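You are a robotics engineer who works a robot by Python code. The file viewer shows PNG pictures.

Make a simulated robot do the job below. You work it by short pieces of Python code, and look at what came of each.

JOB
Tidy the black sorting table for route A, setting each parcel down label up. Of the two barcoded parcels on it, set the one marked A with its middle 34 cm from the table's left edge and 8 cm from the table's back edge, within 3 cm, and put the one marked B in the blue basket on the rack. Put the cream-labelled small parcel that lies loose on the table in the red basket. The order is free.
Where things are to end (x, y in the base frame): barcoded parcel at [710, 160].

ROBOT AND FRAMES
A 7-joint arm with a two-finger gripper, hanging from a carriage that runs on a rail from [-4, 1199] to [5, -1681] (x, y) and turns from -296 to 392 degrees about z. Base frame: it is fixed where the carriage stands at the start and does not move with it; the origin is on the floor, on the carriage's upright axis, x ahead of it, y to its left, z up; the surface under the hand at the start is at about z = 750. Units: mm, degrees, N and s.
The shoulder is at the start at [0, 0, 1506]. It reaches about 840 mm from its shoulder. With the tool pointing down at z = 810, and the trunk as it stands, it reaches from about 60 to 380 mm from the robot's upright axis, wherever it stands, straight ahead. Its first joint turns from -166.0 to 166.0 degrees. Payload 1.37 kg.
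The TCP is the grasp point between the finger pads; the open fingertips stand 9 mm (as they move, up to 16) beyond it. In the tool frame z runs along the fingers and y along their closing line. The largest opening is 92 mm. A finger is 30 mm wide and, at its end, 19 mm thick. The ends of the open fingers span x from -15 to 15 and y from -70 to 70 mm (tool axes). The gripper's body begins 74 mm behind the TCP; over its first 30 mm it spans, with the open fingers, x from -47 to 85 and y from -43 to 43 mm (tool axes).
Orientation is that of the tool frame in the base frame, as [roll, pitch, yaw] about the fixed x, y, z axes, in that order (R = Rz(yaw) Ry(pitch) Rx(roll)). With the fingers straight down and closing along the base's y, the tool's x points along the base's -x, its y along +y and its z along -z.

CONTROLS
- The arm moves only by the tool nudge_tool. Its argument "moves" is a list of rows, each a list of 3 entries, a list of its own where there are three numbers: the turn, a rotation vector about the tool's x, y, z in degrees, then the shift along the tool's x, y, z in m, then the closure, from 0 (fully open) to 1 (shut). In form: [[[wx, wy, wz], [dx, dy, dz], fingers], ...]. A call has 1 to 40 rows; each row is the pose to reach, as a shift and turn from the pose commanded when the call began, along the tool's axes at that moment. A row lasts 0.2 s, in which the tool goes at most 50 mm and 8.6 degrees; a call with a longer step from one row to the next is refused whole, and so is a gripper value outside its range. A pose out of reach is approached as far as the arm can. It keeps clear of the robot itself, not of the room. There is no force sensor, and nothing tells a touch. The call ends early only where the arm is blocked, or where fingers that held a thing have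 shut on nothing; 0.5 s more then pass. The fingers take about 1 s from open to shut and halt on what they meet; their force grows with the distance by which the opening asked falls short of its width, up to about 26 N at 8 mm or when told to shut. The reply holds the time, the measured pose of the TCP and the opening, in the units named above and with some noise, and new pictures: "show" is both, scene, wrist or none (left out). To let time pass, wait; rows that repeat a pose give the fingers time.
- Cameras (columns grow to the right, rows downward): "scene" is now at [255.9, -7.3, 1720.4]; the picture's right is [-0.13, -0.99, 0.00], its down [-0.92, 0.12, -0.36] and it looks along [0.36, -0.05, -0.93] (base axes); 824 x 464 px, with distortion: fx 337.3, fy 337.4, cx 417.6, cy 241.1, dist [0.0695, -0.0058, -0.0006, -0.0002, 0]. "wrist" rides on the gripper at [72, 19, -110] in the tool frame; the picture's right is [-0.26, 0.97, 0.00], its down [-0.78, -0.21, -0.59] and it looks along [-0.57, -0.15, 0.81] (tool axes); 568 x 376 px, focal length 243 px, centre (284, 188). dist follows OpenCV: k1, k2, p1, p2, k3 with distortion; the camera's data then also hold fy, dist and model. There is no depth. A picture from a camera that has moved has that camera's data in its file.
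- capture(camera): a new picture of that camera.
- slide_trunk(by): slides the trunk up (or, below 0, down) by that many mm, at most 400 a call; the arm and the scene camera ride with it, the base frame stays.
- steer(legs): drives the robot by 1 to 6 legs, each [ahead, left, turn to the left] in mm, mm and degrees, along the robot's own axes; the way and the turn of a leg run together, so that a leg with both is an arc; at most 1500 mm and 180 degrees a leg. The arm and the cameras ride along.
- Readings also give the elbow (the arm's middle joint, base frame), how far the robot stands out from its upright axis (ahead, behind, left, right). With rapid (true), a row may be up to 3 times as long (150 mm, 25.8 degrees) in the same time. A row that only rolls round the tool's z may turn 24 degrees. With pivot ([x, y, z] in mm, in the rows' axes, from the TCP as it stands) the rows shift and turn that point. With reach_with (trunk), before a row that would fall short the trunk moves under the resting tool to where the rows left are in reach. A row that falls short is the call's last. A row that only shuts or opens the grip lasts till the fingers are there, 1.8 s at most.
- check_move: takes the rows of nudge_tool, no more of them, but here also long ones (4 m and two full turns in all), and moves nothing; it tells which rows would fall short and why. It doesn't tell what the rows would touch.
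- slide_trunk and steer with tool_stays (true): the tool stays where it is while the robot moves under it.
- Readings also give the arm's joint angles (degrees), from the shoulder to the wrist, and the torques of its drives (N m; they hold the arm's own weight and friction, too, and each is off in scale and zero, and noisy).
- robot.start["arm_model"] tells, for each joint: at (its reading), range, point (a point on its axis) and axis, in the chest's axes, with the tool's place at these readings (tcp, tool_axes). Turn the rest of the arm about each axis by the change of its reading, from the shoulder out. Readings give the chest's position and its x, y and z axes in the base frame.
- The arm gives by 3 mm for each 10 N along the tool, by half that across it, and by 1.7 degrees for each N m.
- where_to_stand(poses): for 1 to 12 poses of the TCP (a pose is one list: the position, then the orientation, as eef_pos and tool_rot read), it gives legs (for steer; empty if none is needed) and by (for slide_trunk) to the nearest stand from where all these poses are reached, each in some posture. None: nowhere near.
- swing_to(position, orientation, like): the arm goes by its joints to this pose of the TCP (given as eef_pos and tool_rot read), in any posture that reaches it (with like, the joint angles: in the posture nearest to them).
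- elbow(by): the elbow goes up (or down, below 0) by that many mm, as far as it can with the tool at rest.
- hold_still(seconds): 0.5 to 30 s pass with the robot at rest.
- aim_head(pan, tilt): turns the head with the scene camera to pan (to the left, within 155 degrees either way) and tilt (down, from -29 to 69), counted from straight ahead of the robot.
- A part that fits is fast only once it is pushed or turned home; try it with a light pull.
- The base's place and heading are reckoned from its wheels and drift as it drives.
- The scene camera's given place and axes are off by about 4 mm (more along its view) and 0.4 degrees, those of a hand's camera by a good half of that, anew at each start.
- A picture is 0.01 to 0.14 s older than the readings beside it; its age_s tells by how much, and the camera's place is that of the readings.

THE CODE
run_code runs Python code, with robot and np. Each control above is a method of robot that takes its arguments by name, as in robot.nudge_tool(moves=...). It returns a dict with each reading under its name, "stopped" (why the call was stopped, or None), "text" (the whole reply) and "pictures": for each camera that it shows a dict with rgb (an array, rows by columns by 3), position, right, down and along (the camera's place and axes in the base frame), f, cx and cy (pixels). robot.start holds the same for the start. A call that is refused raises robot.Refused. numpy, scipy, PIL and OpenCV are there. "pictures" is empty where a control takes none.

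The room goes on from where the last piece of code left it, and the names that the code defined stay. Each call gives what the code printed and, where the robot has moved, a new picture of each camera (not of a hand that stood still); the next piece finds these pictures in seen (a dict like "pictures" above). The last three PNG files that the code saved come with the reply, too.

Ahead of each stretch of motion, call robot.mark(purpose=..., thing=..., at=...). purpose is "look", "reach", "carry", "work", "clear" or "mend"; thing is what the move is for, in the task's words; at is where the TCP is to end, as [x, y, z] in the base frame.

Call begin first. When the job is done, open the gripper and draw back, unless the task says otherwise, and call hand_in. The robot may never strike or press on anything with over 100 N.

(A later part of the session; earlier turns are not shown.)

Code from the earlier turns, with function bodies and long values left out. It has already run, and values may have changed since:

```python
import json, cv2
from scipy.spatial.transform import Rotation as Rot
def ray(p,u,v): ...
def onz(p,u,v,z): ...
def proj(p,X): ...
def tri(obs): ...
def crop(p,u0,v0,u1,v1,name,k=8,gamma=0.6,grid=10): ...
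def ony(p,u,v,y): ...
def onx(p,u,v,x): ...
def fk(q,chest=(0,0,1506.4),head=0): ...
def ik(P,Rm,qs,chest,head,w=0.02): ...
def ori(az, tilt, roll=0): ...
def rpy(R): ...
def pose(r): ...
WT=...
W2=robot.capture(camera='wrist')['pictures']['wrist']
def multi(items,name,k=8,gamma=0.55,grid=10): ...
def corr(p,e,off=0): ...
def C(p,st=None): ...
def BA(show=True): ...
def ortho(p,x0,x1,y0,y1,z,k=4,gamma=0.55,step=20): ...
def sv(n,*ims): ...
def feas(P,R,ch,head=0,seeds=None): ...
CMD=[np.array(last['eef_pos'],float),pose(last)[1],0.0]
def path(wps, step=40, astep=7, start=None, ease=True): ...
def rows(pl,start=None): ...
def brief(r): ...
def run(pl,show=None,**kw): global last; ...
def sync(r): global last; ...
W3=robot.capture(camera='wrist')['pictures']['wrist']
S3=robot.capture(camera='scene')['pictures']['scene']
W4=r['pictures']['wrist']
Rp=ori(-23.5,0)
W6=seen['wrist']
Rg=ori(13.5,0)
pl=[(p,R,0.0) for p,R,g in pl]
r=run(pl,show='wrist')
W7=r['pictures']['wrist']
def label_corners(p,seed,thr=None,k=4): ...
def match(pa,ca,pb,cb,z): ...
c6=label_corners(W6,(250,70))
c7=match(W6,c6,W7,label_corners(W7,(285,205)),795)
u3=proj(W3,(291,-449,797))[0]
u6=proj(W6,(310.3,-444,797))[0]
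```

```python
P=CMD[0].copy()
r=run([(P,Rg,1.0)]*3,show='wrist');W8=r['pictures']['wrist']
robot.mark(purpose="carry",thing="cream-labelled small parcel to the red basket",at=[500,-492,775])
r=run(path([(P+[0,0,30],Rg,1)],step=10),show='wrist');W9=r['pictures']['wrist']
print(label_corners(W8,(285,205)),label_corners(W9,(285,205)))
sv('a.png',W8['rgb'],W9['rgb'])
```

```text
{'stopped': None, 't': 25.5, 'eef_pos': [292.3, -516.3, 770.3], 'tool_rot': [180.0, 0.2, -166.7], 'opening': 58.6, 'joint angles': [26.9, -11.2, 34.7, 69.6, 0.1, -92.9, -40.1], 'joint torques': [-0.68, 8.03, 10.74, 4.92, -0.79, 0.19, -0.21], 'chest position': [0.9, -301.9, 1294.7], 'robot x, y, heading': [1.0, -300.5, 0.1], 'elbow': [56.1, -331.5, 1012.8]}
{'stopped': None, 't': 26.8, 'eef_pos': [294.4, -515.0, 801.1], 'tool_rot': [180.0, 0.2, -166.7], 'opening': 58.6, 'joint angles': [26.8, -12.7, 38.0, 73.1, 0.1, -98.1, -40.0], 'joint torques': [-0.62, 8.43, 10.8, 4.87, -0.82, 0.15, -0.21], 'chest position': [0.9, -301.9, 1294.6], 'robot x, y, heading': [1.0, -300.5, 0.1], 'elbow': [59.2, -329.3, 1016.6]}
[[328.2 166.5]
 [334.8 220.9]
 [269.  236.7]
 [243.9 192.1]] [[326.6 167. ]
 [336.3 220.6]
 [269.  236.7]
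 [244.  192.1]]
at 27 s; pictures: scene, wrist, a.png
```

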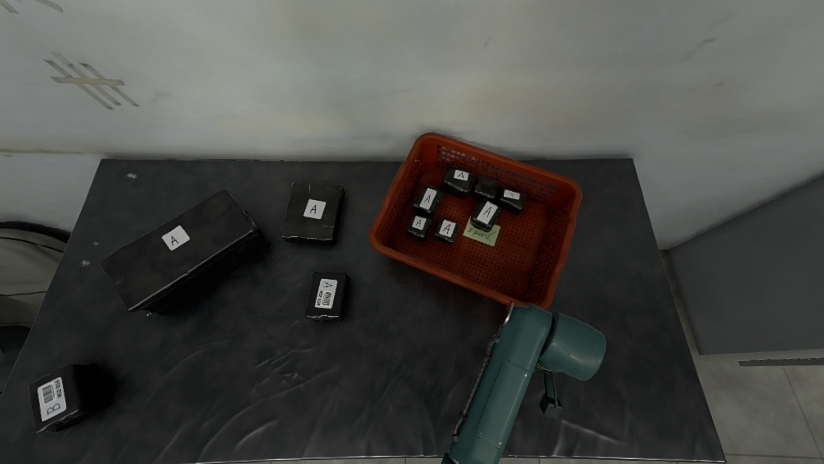

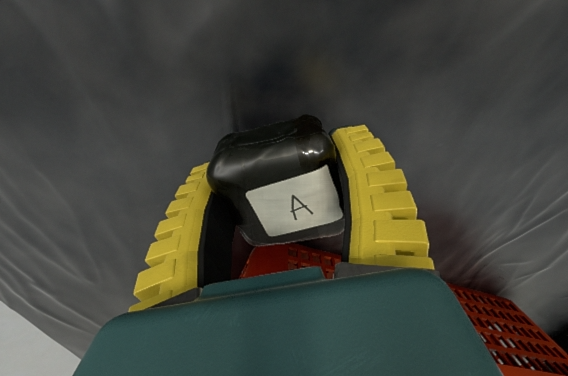

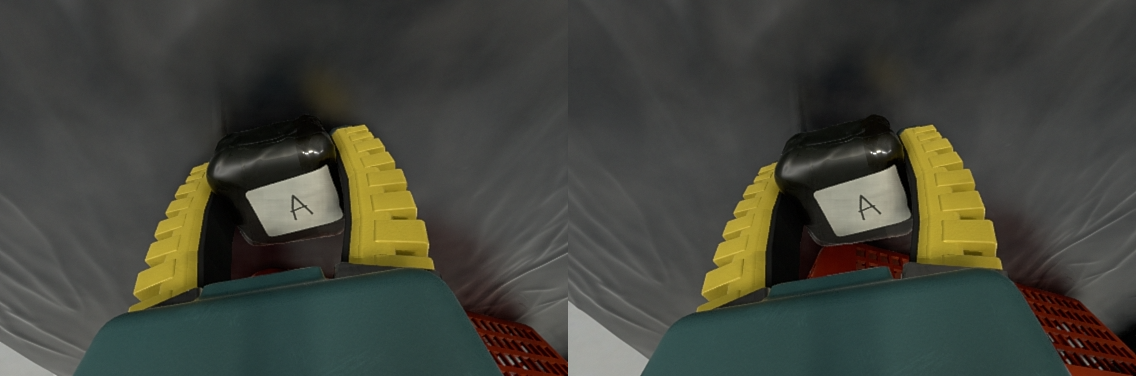

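```python
def lean(az,t): return Rot.from_rotvec(np.radians(t)*np.array([np.sin(np.radians(az)),-np.cos(np.radians(az)),0])).as_matrix()
pl=path([((296,-514,865),lean(-30,4)@Rg,1),((330,-508,906),lean(-30,8)@ori(6,0),1),((420,-499,912),lean(-30,6)@ori(-10,0),1),((488,-493,893),Rp,1),((500,-492,825),Rp,1)],step=25,astep=4)
print(len(pl),robot.check_move(moves=rows(pl))['text'])
r=run(pl,show='both');W10=r['pictures']['wrist'];S10=r['pictures']['scene']
print(label_corners(W10,(285,205)))
sv('a.png',ortho(W10,360,660,-650,-330,755,k=2),ortho(W10,360,660,-650,-330,856,k=2))
```

```text
17 every row is in reach
{'stopped': None, 't': 30.5, 'eef_pos': [499.3, -490.5, 826.2], 'tool_rot': [180.0, 0.0, 156.4], 'opening': 58.6, 'joint angles': [14.3, 38.4, 16.0, 30.5, 0.1, -85.0, 9.3], 'joint torques': [-1.43, 17.9, 13.31, 5.14, -0.73, 0.26, -0.18], 'chest position': [0.8, -302.0, 1294.6], 'robot x, y, heading': [1.0, -300.5, 0.1], 'elbow': [235.5, -360.9, 1112.1]}
[[328.5 166.3]
 [339.1 220.1]
 [269.1 237.1]
 [243.7 191.9]]
at 31 s; pictures: scene, wrist, a.png
```

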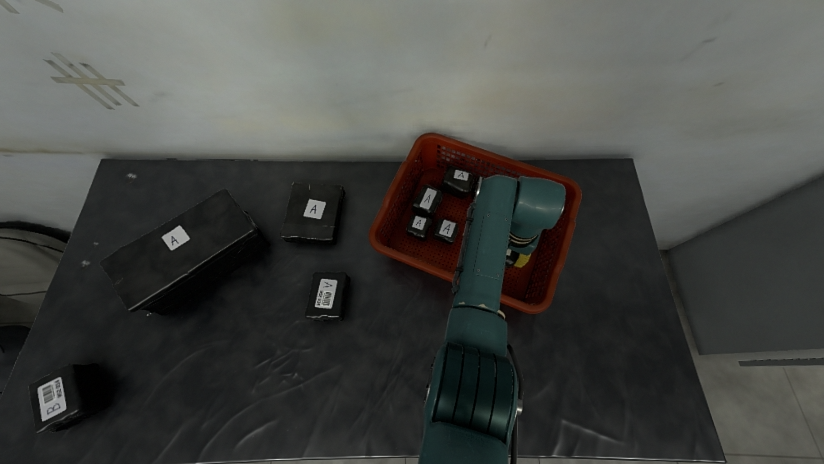

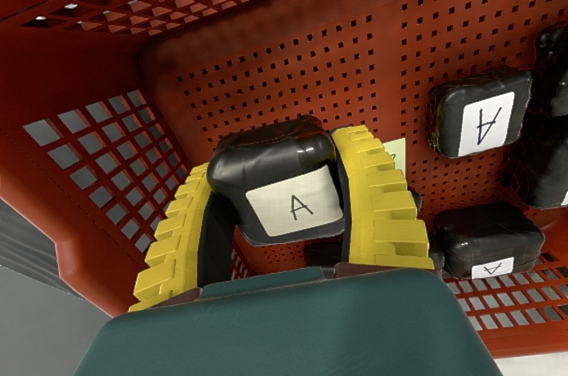

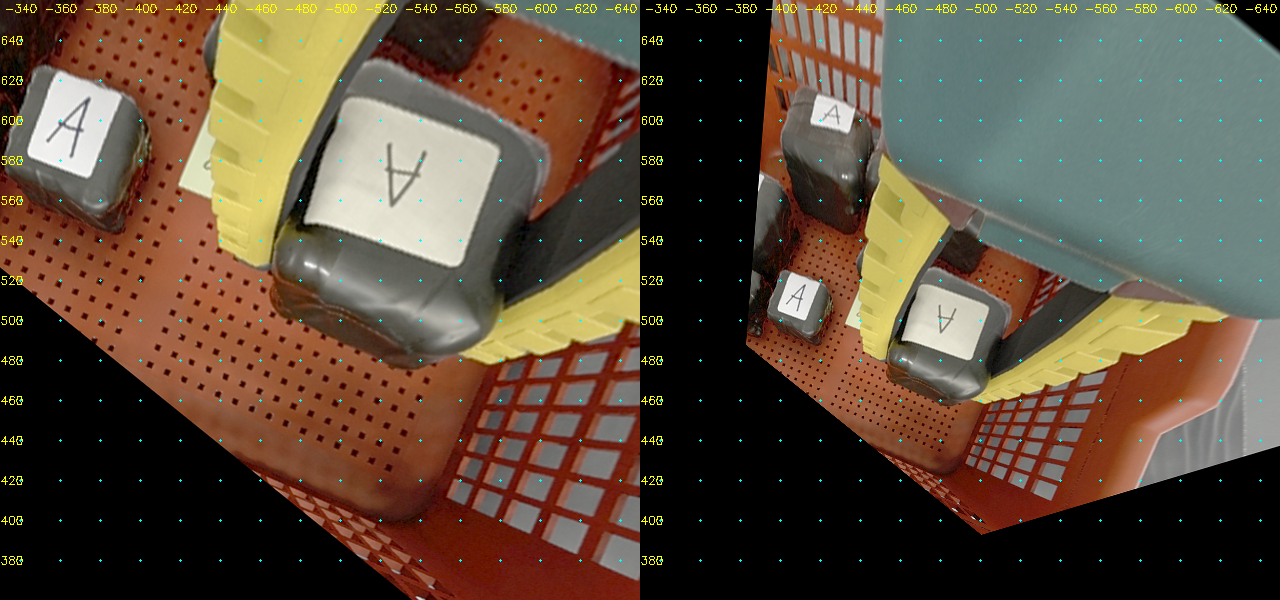

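```python
for uv in [(110,320),(130,312),(420,269),(445,279),(203,287),(320,267)]: print(uv,onz(WT,*uv,-74))
print(onx(WT,72,375,37),onx(WT,503,375,37))
cS3=C(S3,1)
print([onz(cS3,*uv,849).round() for uv in [(225,189),(258,227),(129,310),(99,263)]])
for az in (0,-20,-30,-40):
  for t in (25,30,35,40):
    R=ori(az,t);P=np.array([702,165,778.]);Wr=P-223*R[:,2]
    out=[]
    for h in (1010,1080):
        q,ep,er=feas(P,R,(0,Wr[1],h),seeds=[[-6,80,5,20,20,-60,10]])
        out.append((h,q.round().tolist(),round(ep,1),round(er,1)))
    print(az,t,Wr.round(),out)
```

```text
(110, 320) [ 12.6 -51.  -74. ]
(130, 312) [ 15.2 -42.1 -74. ]
(420, 269) [ 14.7  39.3 -74. ]
(445, 279) [  8.7  45.7 -74. ]
(203, 287) [ 21.5 -15.5 -74. ]
(320, 267) [ 21.9  15.8 -74. ]
[ 37.  -23.4 -97. ] [  37.    34.5 -101.4]
[array([638., 117., 849.]), array([547.,  33., 849.]), array([377., 237., 849.]), array([470., 319., 849.])]
0 25 [608. 165. 980.] [(1010, [-6.0, 78.0, 3.0, 14.0, -3.0, -70.0, 6.0], np.float64(0.0), np.float64(0.0)), (1080, [-6.0, 80.0, -13.0, 19.0, -3.0, -61.0, 6.0], np.float64(2.6), np.float64(0.5))]
0 30 [590. 165. 971.] [(1010, [-6.0, 62.0, 14.0, 28.0, -3.0, -74.0, 6.0], np.float64(0.0), np.float64(0.0)), (1080, [-6.0, 61.0, 8.0, 25.0, -3.0, -64.0, 6.0], np.float64(0.0), np.float64(0.0))]
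0 35 [574. 165. 961.] [(1010, [-6.0, 54.0, 17.0, 38.0, -4.0, -73.0, 6.0], np.float64(0.0), np.float64(0.0)), (1080, [-6.0, 52.0, 11.0, 35.0, -4.0, -64.0, 7.0], np.float64(0.0), np.float64(0.0))]
0 40 [559. 165. 949.] [(1010, [-6.0, 48.0, 18.0, 45.0, -4.0, -71.0, 6.0], np.float64(0.0), np.float64(0.0)), (1080, [-6.0, 46.0, 12.0, 43.0, -5.0, -62.0, 7.0], np.float64(0.0), np.float64(0.0))]
-20 25 [613. 197. 980.] [(1010, [-6.0, 87.0, -13.0, 17.0, -11.0, -69.0, 27.0], np.float64(1.9), np.float64(0.4)), (1080, [-6.0, 80.0, -13.0, 17.0, -12.0, -61.0, 29.0], np.float64(6.5), np.float64(1.3))]
-20 30 [597. 203. 971.] [(1010, [-6.0, 67.0, 8.0, 24.0, -13.0, -72.0, 27.0], np.float64(0.0), np.float64(0.0)), (1080, [-6.0, 69.0, -1.0, 19.0, -14.0, -61.0, 30.0], np.float64(0.0), np.float64(0.0))]
-20 35 [582. 209. 961.] [(1010, [-6.0, 58.0, 12.0, 33.0, -15.0, -72.0, 26.0], np.float64(0.0), np.float64(0.0)), (1080, [-6.0, 58.0, 6.0, 31.0, -16.0, -63.0, 29.0], np.float64(0.0), np.float64(0.0))]
-20 40 [567. 214. 949.] [(1010, [-6.0, 53.0, 13.0, 41.0, -17.0, -70.0, 26.0], np.float64(0.0), np.float64(0.0)), (1080, [-6.0, 52.0, 7.0, 38.0, -19.0, -61.0, 30.0], np.float64(0.0), np.float64(0.0))]
-30 25 [620. 212. 980.] [(1010, [-5.0, 87.0, -13.0, 17.0, -15.0, -69.0, 38.0], np.float64(6.0), np.float64(1.3)), (1080, [-5.0, 80.0, -13.0, 16.0, -16.0, -62.0, 40.0], np.float64(10.8), np.float64(2.2))]
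-30 30 [605. 221. 971.] [(1010, [-5.0, 76.0, -0.0, 18.0, -18.0, -70.0, 38.0], np.float64(0.0), np.float64(0.0)), (1080, [-5.0, 80.0, -13.0, 16.0, -20.0, -58.0, 42.0], np.float64(3.2), np.float64(0.6))]
-30 35 [591. 229. 961.] [(1010, [-5.0, 64.0, 7.0, 28.0, -21.0, -71.0, 37.0], np.float64(0.0), np.float64(0.0)), (1080, [-5.0, 65.0, -1.0, 24.0, -22.0, -61.0, 42.0], np.float64(0.0), np.float64(0.0))]
-30 40 [578. 237. 949.] [(1010, [-6.0, 58.0, 9.0, 36.0, -23.0, -70.0, 37.0], np.float64(0.0), np.float64(0.0)), (1080, [-5.0, 58.0, 2.0, 32.0, -25.0, -60.0, 42.0], np.float64(0.0), np.float64(0.0))]
-40 25 [630. 226. 980.] [(1010, [-5.0, 87.0, -13.0, 16.0, -18.0, -70.0, 48.0], np.float64(11.4), np.float64(2.5)), (1080, [-5.0, 80.0, -13.0, 16.0, -19.0, -63.0, 50.0], np.float64(16.3), np.float64(3.4))]
-40 30 [617. 237. 971.] [(1010, [-5.0, 86.0, -13.0, 15.0, -23.0, -67.0, 50.0], np.float64(4.6), np.float64(1.0)), (1080, [-5.0, 79.0, -13.0, 15.0, -24.0, -60.0, 53.0], np.float64(10.0), np.float64(2.0))]
-40 35 [604. 247. 961.] [(1010, [-5.0, 75.0, -3.0, 19.0, -26.0, -68.0, 50.0], np.float64(0.0), np.float64(0.0)), (1080, [-5.0, 79.0, -13.0, 14.0, -29.0, -56.0, 56.0], np.float64(4.0), np.float64(0.8))]
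-40 40 [592. 257. 949.] [(1010, [-5.0, 66.0, 3.0, 28.0, -29.0, -69.0, 49.0], np.float64(0.0), np.float64(0.0)), (1080, [-5.0, 70.0, -7.0, 20.0, -33.0, -57.0, 57.0], np.float64(0.0), np.float64(0.0))]
at 31 s; pictures: none, as the robot has not moved
```

```python
pl=path([((500,-493,773.8),Rp,1)],step=16)
r=run(pl,show='wrist');W11=r['pictures']['wrist'];print(label_corners(W11,(285,205)))
robot.mark(purpose="clear",thing="cream-labelled small parcel",at=[495,-485,900])
P=CMD[0].copy()
pl=[(P,Rp,0.1)]+path([((500,-493,850),Rp,0.1),((495,-485,900),Rp,0.1)],start=[P,Rp,0.1],step=35)
r=run(pl)
```

```text
{'stopped': None, 't': 31.8, 'eef_pos': [500.1, -493.4, 774.7], 'tool_rot': [179.9, 0.1, 156.4], 'opening': 58.6, 'joint angles': [14.5, 55.3, -4.1, 18.0, 0.1, -69.1, 9.1], 'joint torques': [-0.96, 18.64, 12.32, 4.57, -0.82, 0.28, -0.16], 'chest position': [0.7, -301.9, 1294.6], 'robot x, y, heading': [1.0, -300.5, 0.1], 'elbow': [263.1, -367.7, 1136.7]}
[[327.8 166.4]
 [342.3 219.4]
 [269.  237.1]
 [243.5 191.9]]
{'stopped': None, 't': 33.9, 'eef_pos': [495.5, -483.0, 901.7], 'tool_rot': [179.9, 0.0, 156.4], 'opening': 82.9, 'joint angles': [13.8, 30.7, 27.5, 41.4, 0.0, -99.5, 9.8], 'joint torques': [-0.32, 16.51, 13.5, 5.17, -0.7, 0.14, -0.22], 'chest position': [1.4, -301.6, 1297.3], 'robot x, y, heading': [1.0, -300.5, 0.1], 'elbow': [227.0, -354.2, 1111.2]}
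at 34 s; pictures: scene, wrist
```

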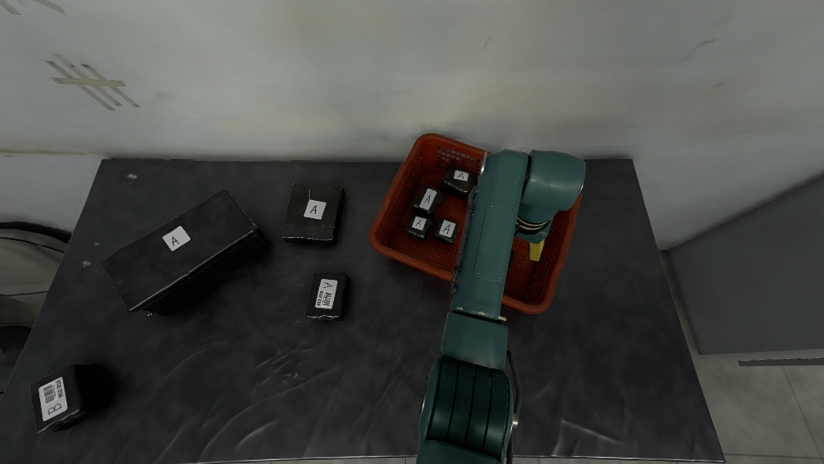

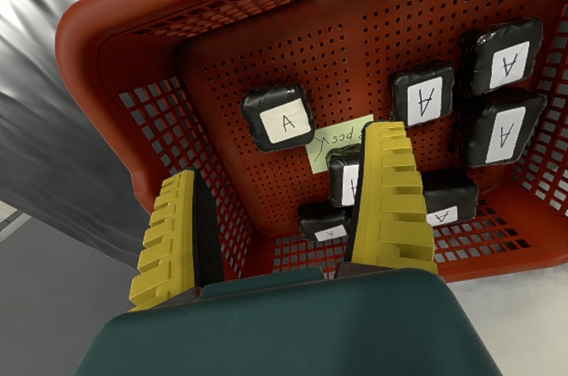

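```python
RA=ori(-3,33);PA=np.array([411,-113,776.])
robot.mark(purpose="reach",thing="barcoded parcel A",at=PA.tolist())
pl=path([((440,-340,915),ori(-14,15),0),((385,-200,897),ori(-6,28),0),(PA-72*RA[:,2],RA,0)])
print(len(pl),robot.check_move(moves=rows(pl))['text'])
r=run(pl);W12=robot.capture(camera='wrist')['pictures']['wrist']
seed=proj(W12,(415,-113,797))[0]
c12=label_corners(W12,seed);c2=match(W12,c12,W2,label_corners(W2,(303,60)),797)
for a,b in zip(c12,c2): print(a,b,tri([(W12,*a),(W2,*b)]))
sv('a.png',ortho(W12,330,490,-185,-45,796),ortho(W2,330,490,-185,-45,796))
```

```text
12 every row is in reach
{'stopped': None, 't': 36.8, 'eef_pos': [370.9, -111.0, 837.1], 'tool_rot': [-179.9, 32.9, 176.8], 'opening': 91.6, 'joint angles': [-48.1, -18.9, 33.2, 80.6, -26.1, -74.6, 53.7], 'joint torques': [-0.17, 6.21, 10.8, 5.64, -1.18, 0.75, -0.26], 'chest position': [1.4, -301.6, 1297.3], 'robot x, y, heading': [1.0, -300.5, 0.1], 'elbow': [14.2, -280.3, 1005.8]}
[307.9 123.2] [314.2  22.5] (array([388.4, -92.3, 793.2]), [0.3, 0.3])
[315.1 162.8] [317.2  69.3] (array([451.7, -98.4, 791.5]), [0.8, 0.8])
[274.9 171.3] [294.2  73.1] (array([ 447.7, -135.8,  791.5]), [0.9, 0.9])
[260.4 133.9] [289.   27.2] (array([ 384.8, -127.3,  792.6]), [2.1, 2.1])
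at 37 s; pictures: scene, wrist, a.png
```

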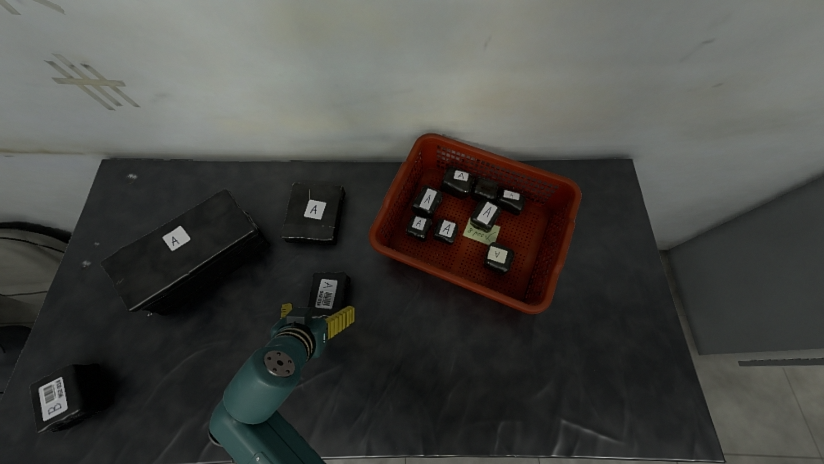

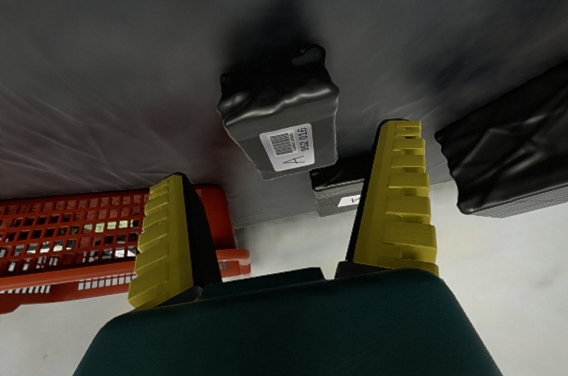

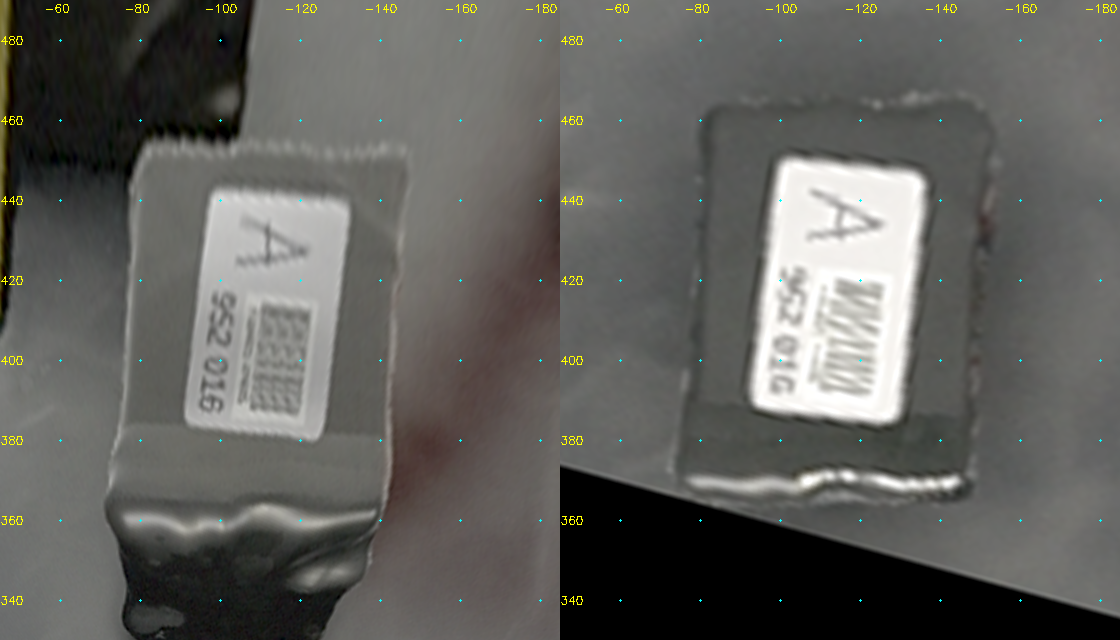

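```python
RA=ori(-3.5,33);PA=np.array([414,-112,774.5])
pl=path([(PA,RA,0)],step=22)
pl+=[(PA,RA,1.0)]*2
r=run(pl,show='wrist');W13=r['pictures']['wrist'];GA=pose(r)
robot.mark(purpose="carry",thing="barcoded parcel A to its place on the table",at=[702,168,775])
r=run(path([(PA+[0,0,35],RA,1)],step=12),show='wrist');W14=r['pictures']['wrist']
sv('a.png',W13['rgb'],W14['rgb'])
```

```text
{'stopped': None, 't': 39.0, 'eef_pos': [414.0, -111.5, 776.1], 'tool_rot': [179.9, 33.1, 176.3], 'opening': 78.5, 'joint angles': [-42.8, -7.7, 25.2, 65.7, -26.6, -61.8, 54.8], 'joint torques': [-0.64, 8.42, 10.37, 5.3, -1.3, 0.71, -0.17], 'chest position': [1.4, -301.6, 1297.3], 'robot x, y, heading': [1.0, -300.5, 0.1], 'elbow': [42.5, -257.7, 1004.4]}
{'stopped': None, 't': 40.4, 'eef_pos': [414.4, -110.8, 812.0], 'tool_rot': [180.0, 33.1, 176.3], 'opening': 78.5, 'joint angles': [-43.0, -10.1, 29.3, 70.8, -25.3, -68.0, 51.6], 'joint torques': [-1.18, 8.69, 11.3, 5.86, -1.5, 0.8, -0.16], 'chest position': [1.4, -301.7, 1297.3], 'robot x, y, heading': [1.0, -300.5, 0.1], 'elbow': [41.3, -259.9, 1007.9]}
at 40 s; pictures: scene, wrist, a.png
```

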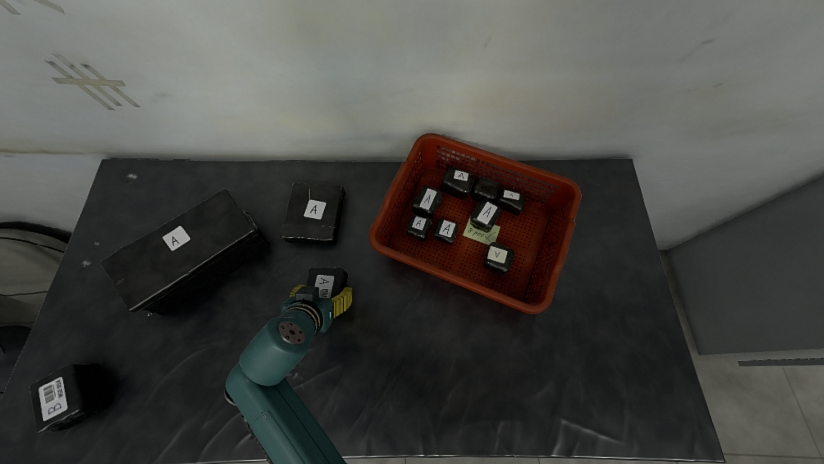

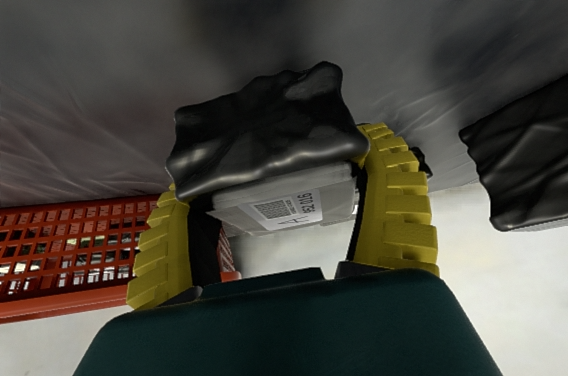

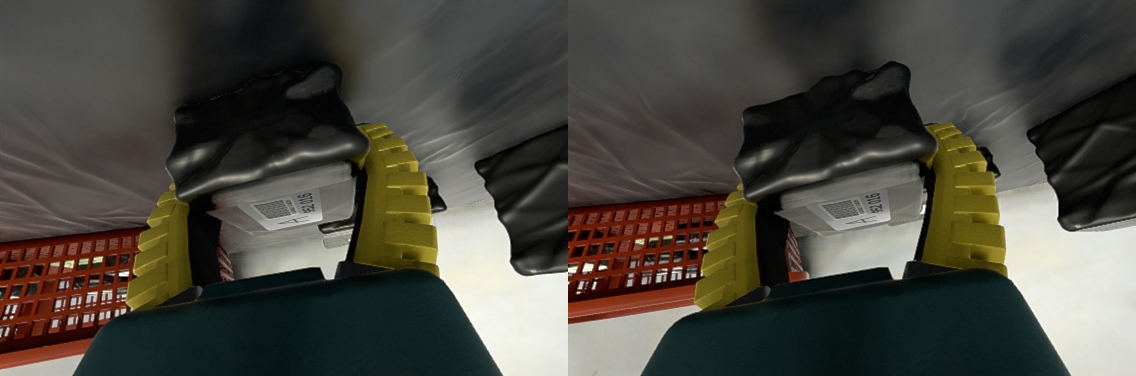

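```python
r=sync(robot.steer(legs=[[0,510,0]],tool_stays=True))
S15=r['pictures']['scene']
print(r['text'])
```

```text
{'stopped': None, 't': 51.2, 'eef_pos': [413.5, -109.5, 811.3], 'tool_rot': [179.9, 33.1, 176.2], 'opening': 78.5, 'joint angles': [39.2, 5.2, 28.6, 60.5, 20.1, -67.7, -38.8], 'joint torques': [-0.1, 12.48, 13.24, 6.3, -0.27, 0.78, -0.27], 'chest position': [-1.5, 211.9, 1296.3], 'robot x, y, heading': [1.6, 212.4, -0.1], 'elbow': [102.0, 129.2, 1033.6]}
t: 51.2
eef_pos: [413.5, -109.5, 811.3]
tool_rot: [179.9, 33.1, 176.2]
opening: 78.5
joint angles: [39.2, 5.2, 28.6, 60.5, 20.1, -67.7, -38.8]
joint torques: [-0.1, 12.48, 13.24, 6.3, -0.27, 0.78, -0.27]
elbow: [102.0, 129.2, 1033.6]
trunk travel left (down, up): [-336.0, 324.0]
robot x, y, heading: [1.6, 212.4, -0.1]
stands out: [438.0, 94.0, 110.0, 377.0]
chest position: [-1.5, 211.9, 1296.3]
chest axes: [[1.0, -0.0031, 0.0], [0.0031, 1.0, 0.0001], [0.0, -0.0001, 1.0]]
head pan, tilt: [-0.1, 68.9]
at 51 s; pictures: scene, wrist
```

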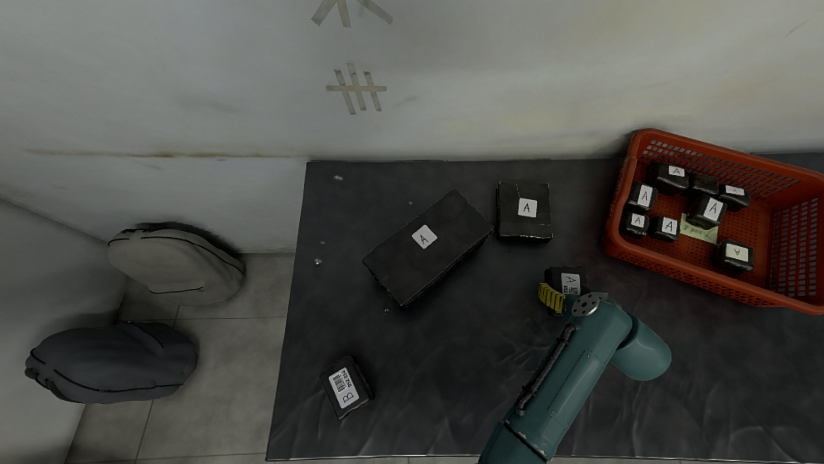

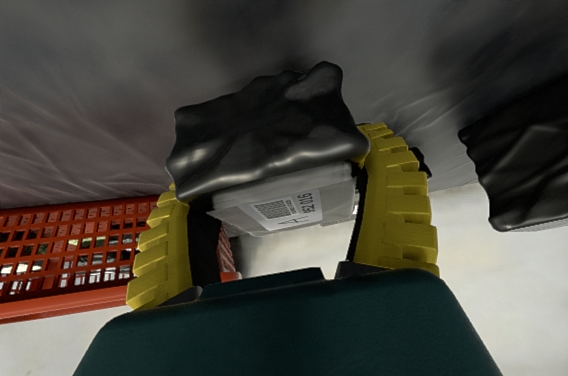

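```python
S15=seen['scene'];c=C(S15)
crop(S15,295,145,505,320,'a.png',k=6)
sv('b.png',ortho(c,340,840,0,540,750,k=1.5,step=50),ortho(c,340,840,0,540,846,k=1.5,step=50))
sv('c.png',ortho(c,150,310,270,430,808),ortho(C(S3,1),150,310,270,430,808))
print(onz(c,306.5,160.5,750),onz(c,265.5,461,750))
cb=label_corners(S15,(345,385),thr=100);cb3=match(S15,cb,S3,label_corners(S3,(52,398),thr=100),808)
for a,b in zip(cb,cb3): print(a,b,tri([(c,*a),(C(S3,1),*b)]))
cg=label_corners(S15,(424,236),thr=100);cg3=match(S15,cg,S3,label_corners(S3,(176,238),thr=100),848)
for a,b in zip(cg,cg3): print(a,b,tri([(c,*a),(C(S3,1),*b)]))
```

```text
[784.6 495.9 750. ] [109. 494. 750.]
[345.  366.8] [ 60.5 375.8] (array([267.5, 346.9, 810.2]), [0.2, 0.2])
[358.7 397.6] [ 65.9 408.9] (array([213.4, 317. , 810.1]), [0.5, 0.5])
[341.4 408.6] [ 42.  421.3] (array([196. , 347.7, 810.1]), [0.4, 0.4])
[328.  377.1] [ 36.8 387.7] (array([249.7, 377.8, 810.4]), [0.5, 0.5])
[424.5 224.3] [179.6 224.9] (array([550.3, 188.4, 852.9]), [0.6, 0.6])
[437.3 237. ] [189.9 238.4] (array([520.5, 161.7, 852.3]), [0.7, 0.7])
[423.4 248.6] [170.9 250.5] (array([494.4, 191.7, 852.6]), [0.9, 0.9])
[410.8 235.5] [160.9 236.5] (array([524.5, 218. , 852.9]), [0.6, 0.6])
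at 51 s; pictures: a.png, b.png, c.png
```

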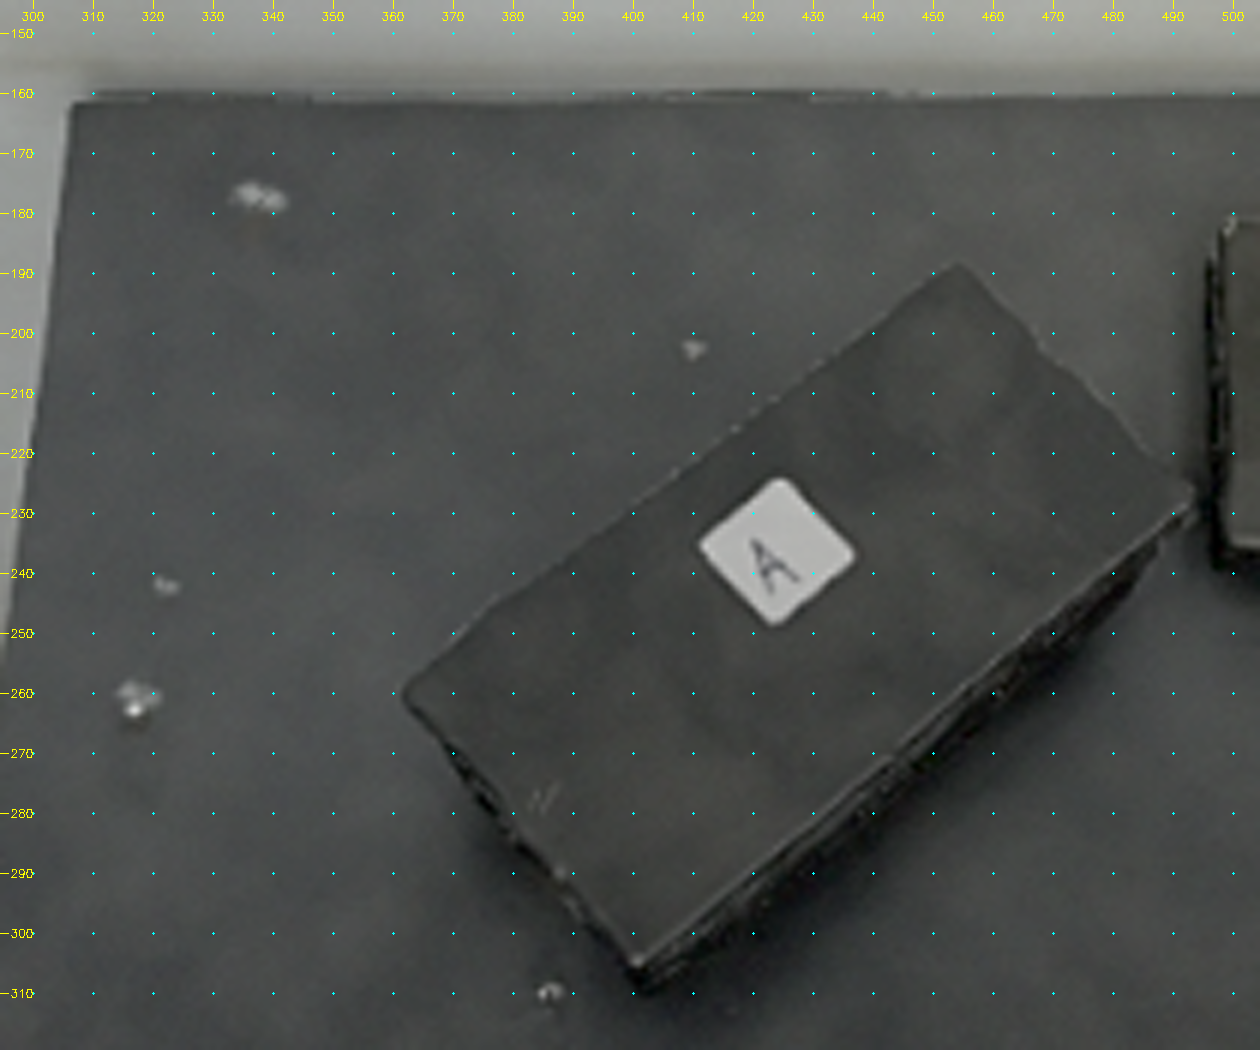

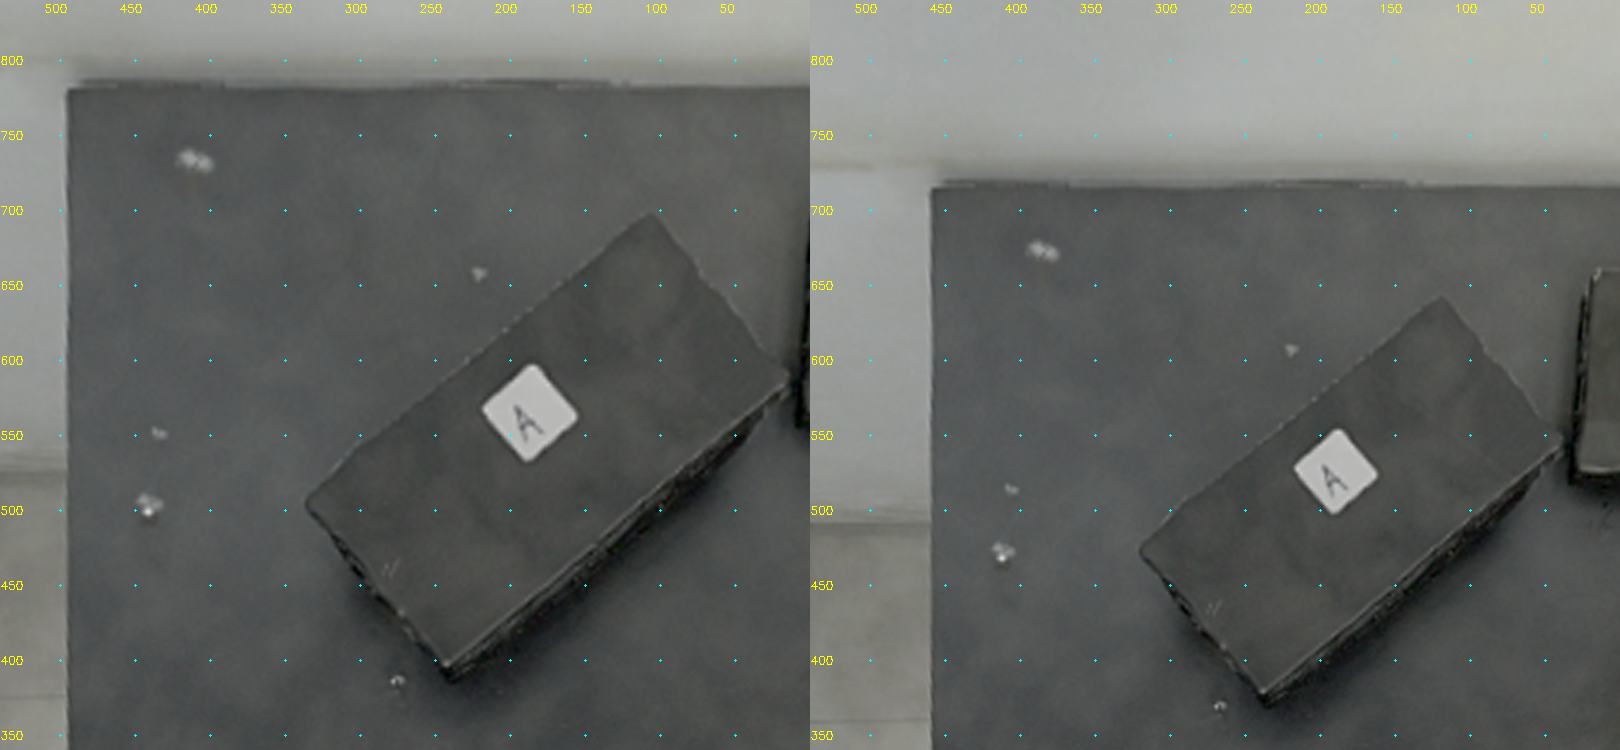

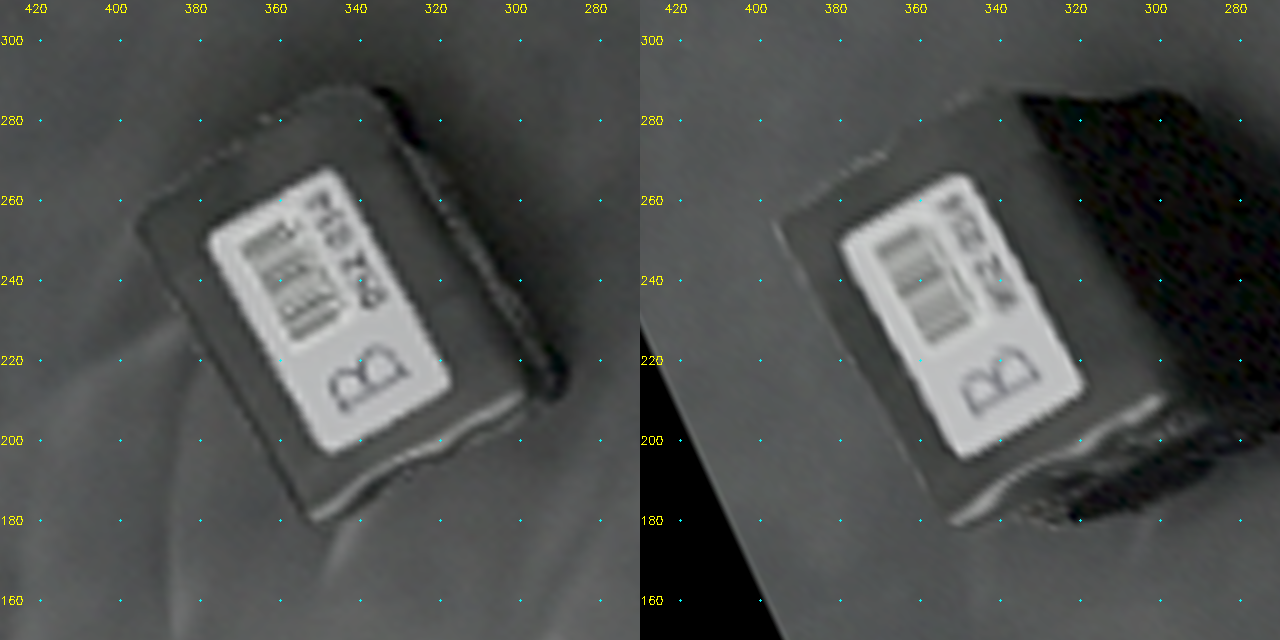

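```python
RG_=ori(-29,34);PG=np.array([704,165,776.])
robot.mark(purpose="carry",thing="barcoded parcel A to its place on the table",at=PG.tolist())
pl=path([((440,-95,895),ori(-6,33),1),((530,20,917),ori(-17,33.5),1),((660,170,917),RG_,1)],step=25,astep=4)
print(len(pl),robot.check_move(moves=rows(pl))['text'])
r=run(pl,show='wrist')
if not r['stopped']:
    r=sync(robot.slide_trunk(by=-250,tool_stays=True))
```

```text
19 every row is in reach
{'stopped': None, 't': 55.5, 'eef_pos': [658.7, 169.0, 916.6], 'tool_rot': [179.9, 34.2, 151.0], 'opening': 78.5, 'joint angles': [-7.9, 43.7, 13.3, 29.9, -22.6, -60.3, 43.4], 'joint torques': [-0.94, 19.48, 14.63, 6.25, -1.35, 0.79, -0.19], 'chest position': [-1.7, 211.8, 1296.3], 'robot x, y, heading': [1.6, 212.5, -0.1], 'elbow': [255.4, 244.2, 1128.4]}
{'stopped': None, 't': 61.7, 'eef_pos': [659.2, 169.7, 918.1], 'tool_rot': [179.9, 34.2, 151.0], 'opening': 78.3, 'joint angles': [-8.0, 44.2, 21.0, 41.5, -20.0, -78.9, 35.8], 'joint torques': [-0.65, 20.07, 14.44, 5.97, -1.26, 0.94, -0.23], 'chest position': [-0.9, 211.1, 1178.3], 'robot x, y, heading': [1.6, 212.5, -0.1], 'elbow': [259.7, 245.8, 1033.8]}
at 62 s; pictures: scene, wrist
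```

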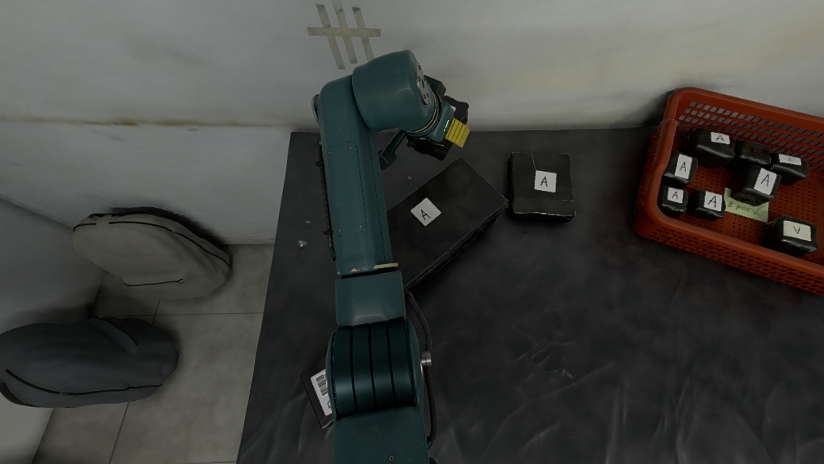

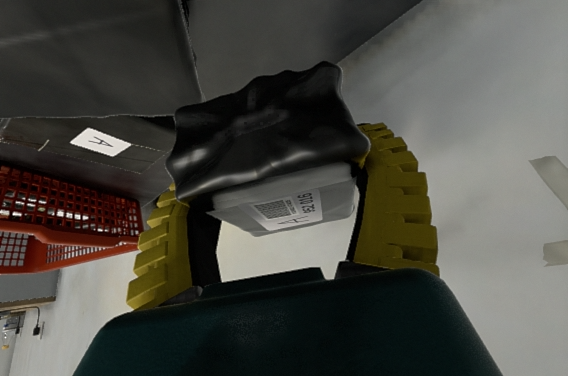

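```python
print(r['text'])
for z in (900,880,776):
    print(z,robot.check_move(moves=rows(path([((704,165,905),RG_,1),((704,165,z),RG_,1)],step=25)))['text'])
W16=seen['wrist']
sv('a.png',ortho(W16,520,760,20,300,848,k=3,gamma=.6))
```

```text
t: 61.7
eef_pos: [659.2, 169.7, 918.1]
tool_rot: [179.9, 34.2, 151.0]
opening: 78.3
joint angles: [-8.0, 44.2, 21.0, 41.5, -20.0, -78.9, 35.8]
joint torques: [-0.65, 20.07, 14.44, 5.97, -1.26, 0.94, -0.23]
elbow: [259.7, 245.8, 1033.8]
out of reach, approached as far as the arm can: row 1
trunk travel left (down, up): [-217.0, 443.0]
robot x, y, heading: [1.6, 212.5, -0.1]
stands out: [702.0, 94.0, 124.0, 110.0]
chest position: [-0.9, 211.1, 1178.3]
chest axes: [[1.0, -0.0031, -0.0001], [0.0031, 1.0, 0.0], [0.0001, 0.0, 1.0]]
head pan, tilt: [-0.1, 68.9]
900 every row is in reach
880 every row is in reach
776 would fall short: row 6, 7, 8, 9 (row 6: the arm is stretched; short by 17.0 mm and 0.0 degrees; the last pose is in reach with the trunk moved by -100.0 mm; with reach_with the robot looks for a place from which the rows are in reach)
at 62 s; pictures: scene, wrist, a.png
```

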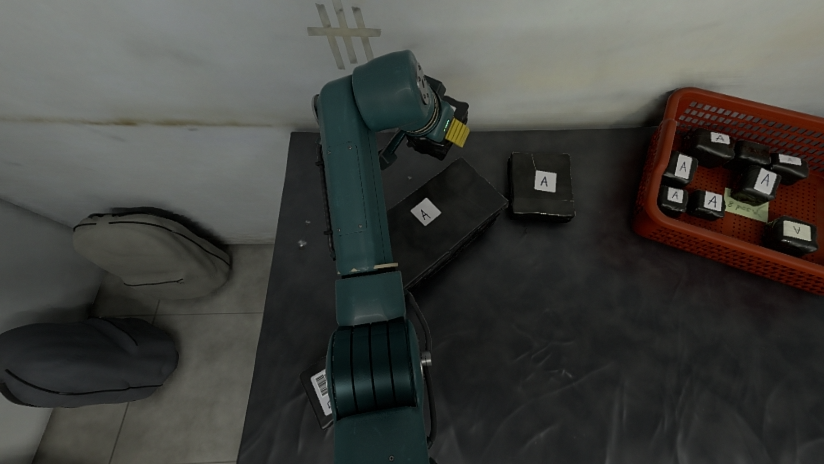

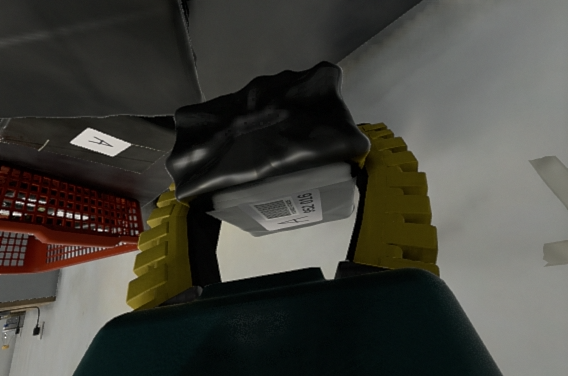

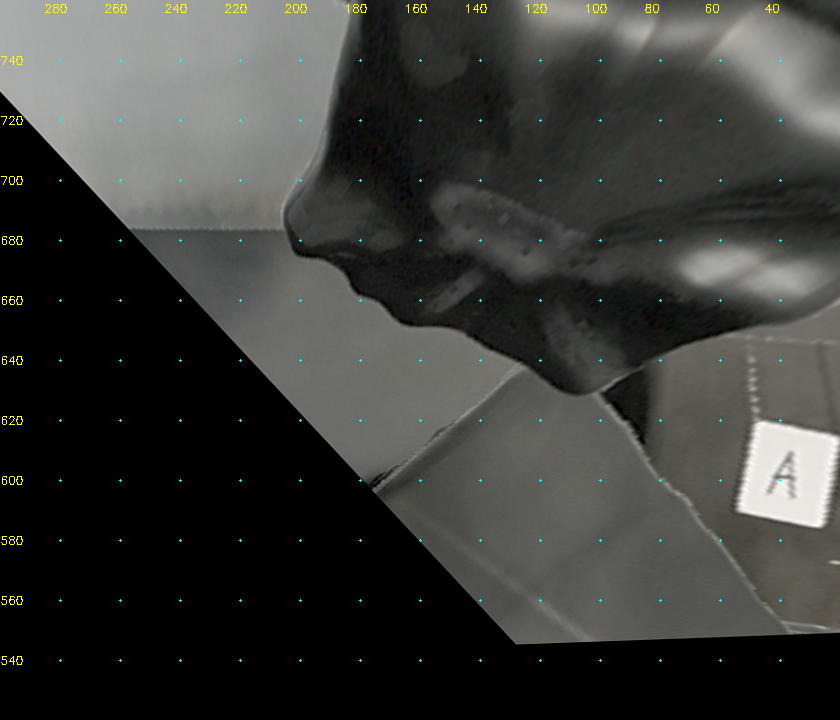

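```python
PG=np.array([705,167,776.])
r=run(path([((690,168,916),RG_,1),((705,167,912),RG_,1)],step=18))
r=sync(robot.slide_trunk(by=-118))
print(r['text'])
W17=robot.capture(camera='wrist')['pictures']['wrist'];S17=robot.capture(camera='scene')['pictures']['scene']
crop(S17,330,30,530,190,'a.png',k=6)
crop(W17,0,0,568,376,'b.png',k=2,grid=0)
```

```text
{'stopped': None, 't': 62.9, 'eef_pos': [705.5, 165.8, 911.7], 'tool_rot': [-179.9, 34.1, 151.0], 'opening': 78.3, 'joint angles': [-7.1, 67.8, 3.4, 20.4, -21.4, -64.6, 40.6], 'joint torques': [-0.32, 21.6, 14.83, 6.41, -1.22, 0.78, -0.27], 'chest position': [-0.8, 211.0, 1178.3], 'robot x, y, heading': [1.6, 212.5, -0.1], 'elbow': [300.1, 251.2, 1099.6]}
{'stopped': None, 't': 64.9, 'eef_pos': [706.3, 166.7, 795.7], 'tool_rot': [-179.9, 34.1, 151.0], 'opening': 78.3, 'joint angles': [-7.2, 68.1, 2.9, 20.7, -21.3, -64.7, 40.5], 'joint torques': [-0.68, 22.65, 14.56, 5.83, -1.33, 0.97, -0.17], 'chest position': [-0.0, 211.2, 1060.3], 'robot x, y, heading': [1.6, 212.5, -0.1], 'elbow': [300.0, 247.5, 981.5]}
t: 64.9
eef_pos: [706.3, 166.7, 795.7]
tool_rot: [-179.9, 34.1, 151.0]
opening: 78.3
joint angles: [-7.2, 68.1, 2.9, 20.7, -21.3, -64.7, 40.5]
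joint torques: [-0.68, 22.65, 14.56, 5.83, -1.33, 0.97, -0.17]
elbow: [300.0, 247.5, 981.5]
trunk travel left (down, up): [-99.0, 561.0]
robot x, y, heading: [1.6, 212.5, -0.1]
stands out: [748.0, 94.0, 122.0, 110.0]
chest position: [-0.0, 211.2, 1060.3]
chest axes: [[1.0, -0.0031, 0.0], [0.0031, 1.0, 0.0], [0.0, 0.0, 1.0]]
head pan, tilt: [-0.1, 68.9]
at 65 s; pictures: scene, wrist, a.png, b.png
```

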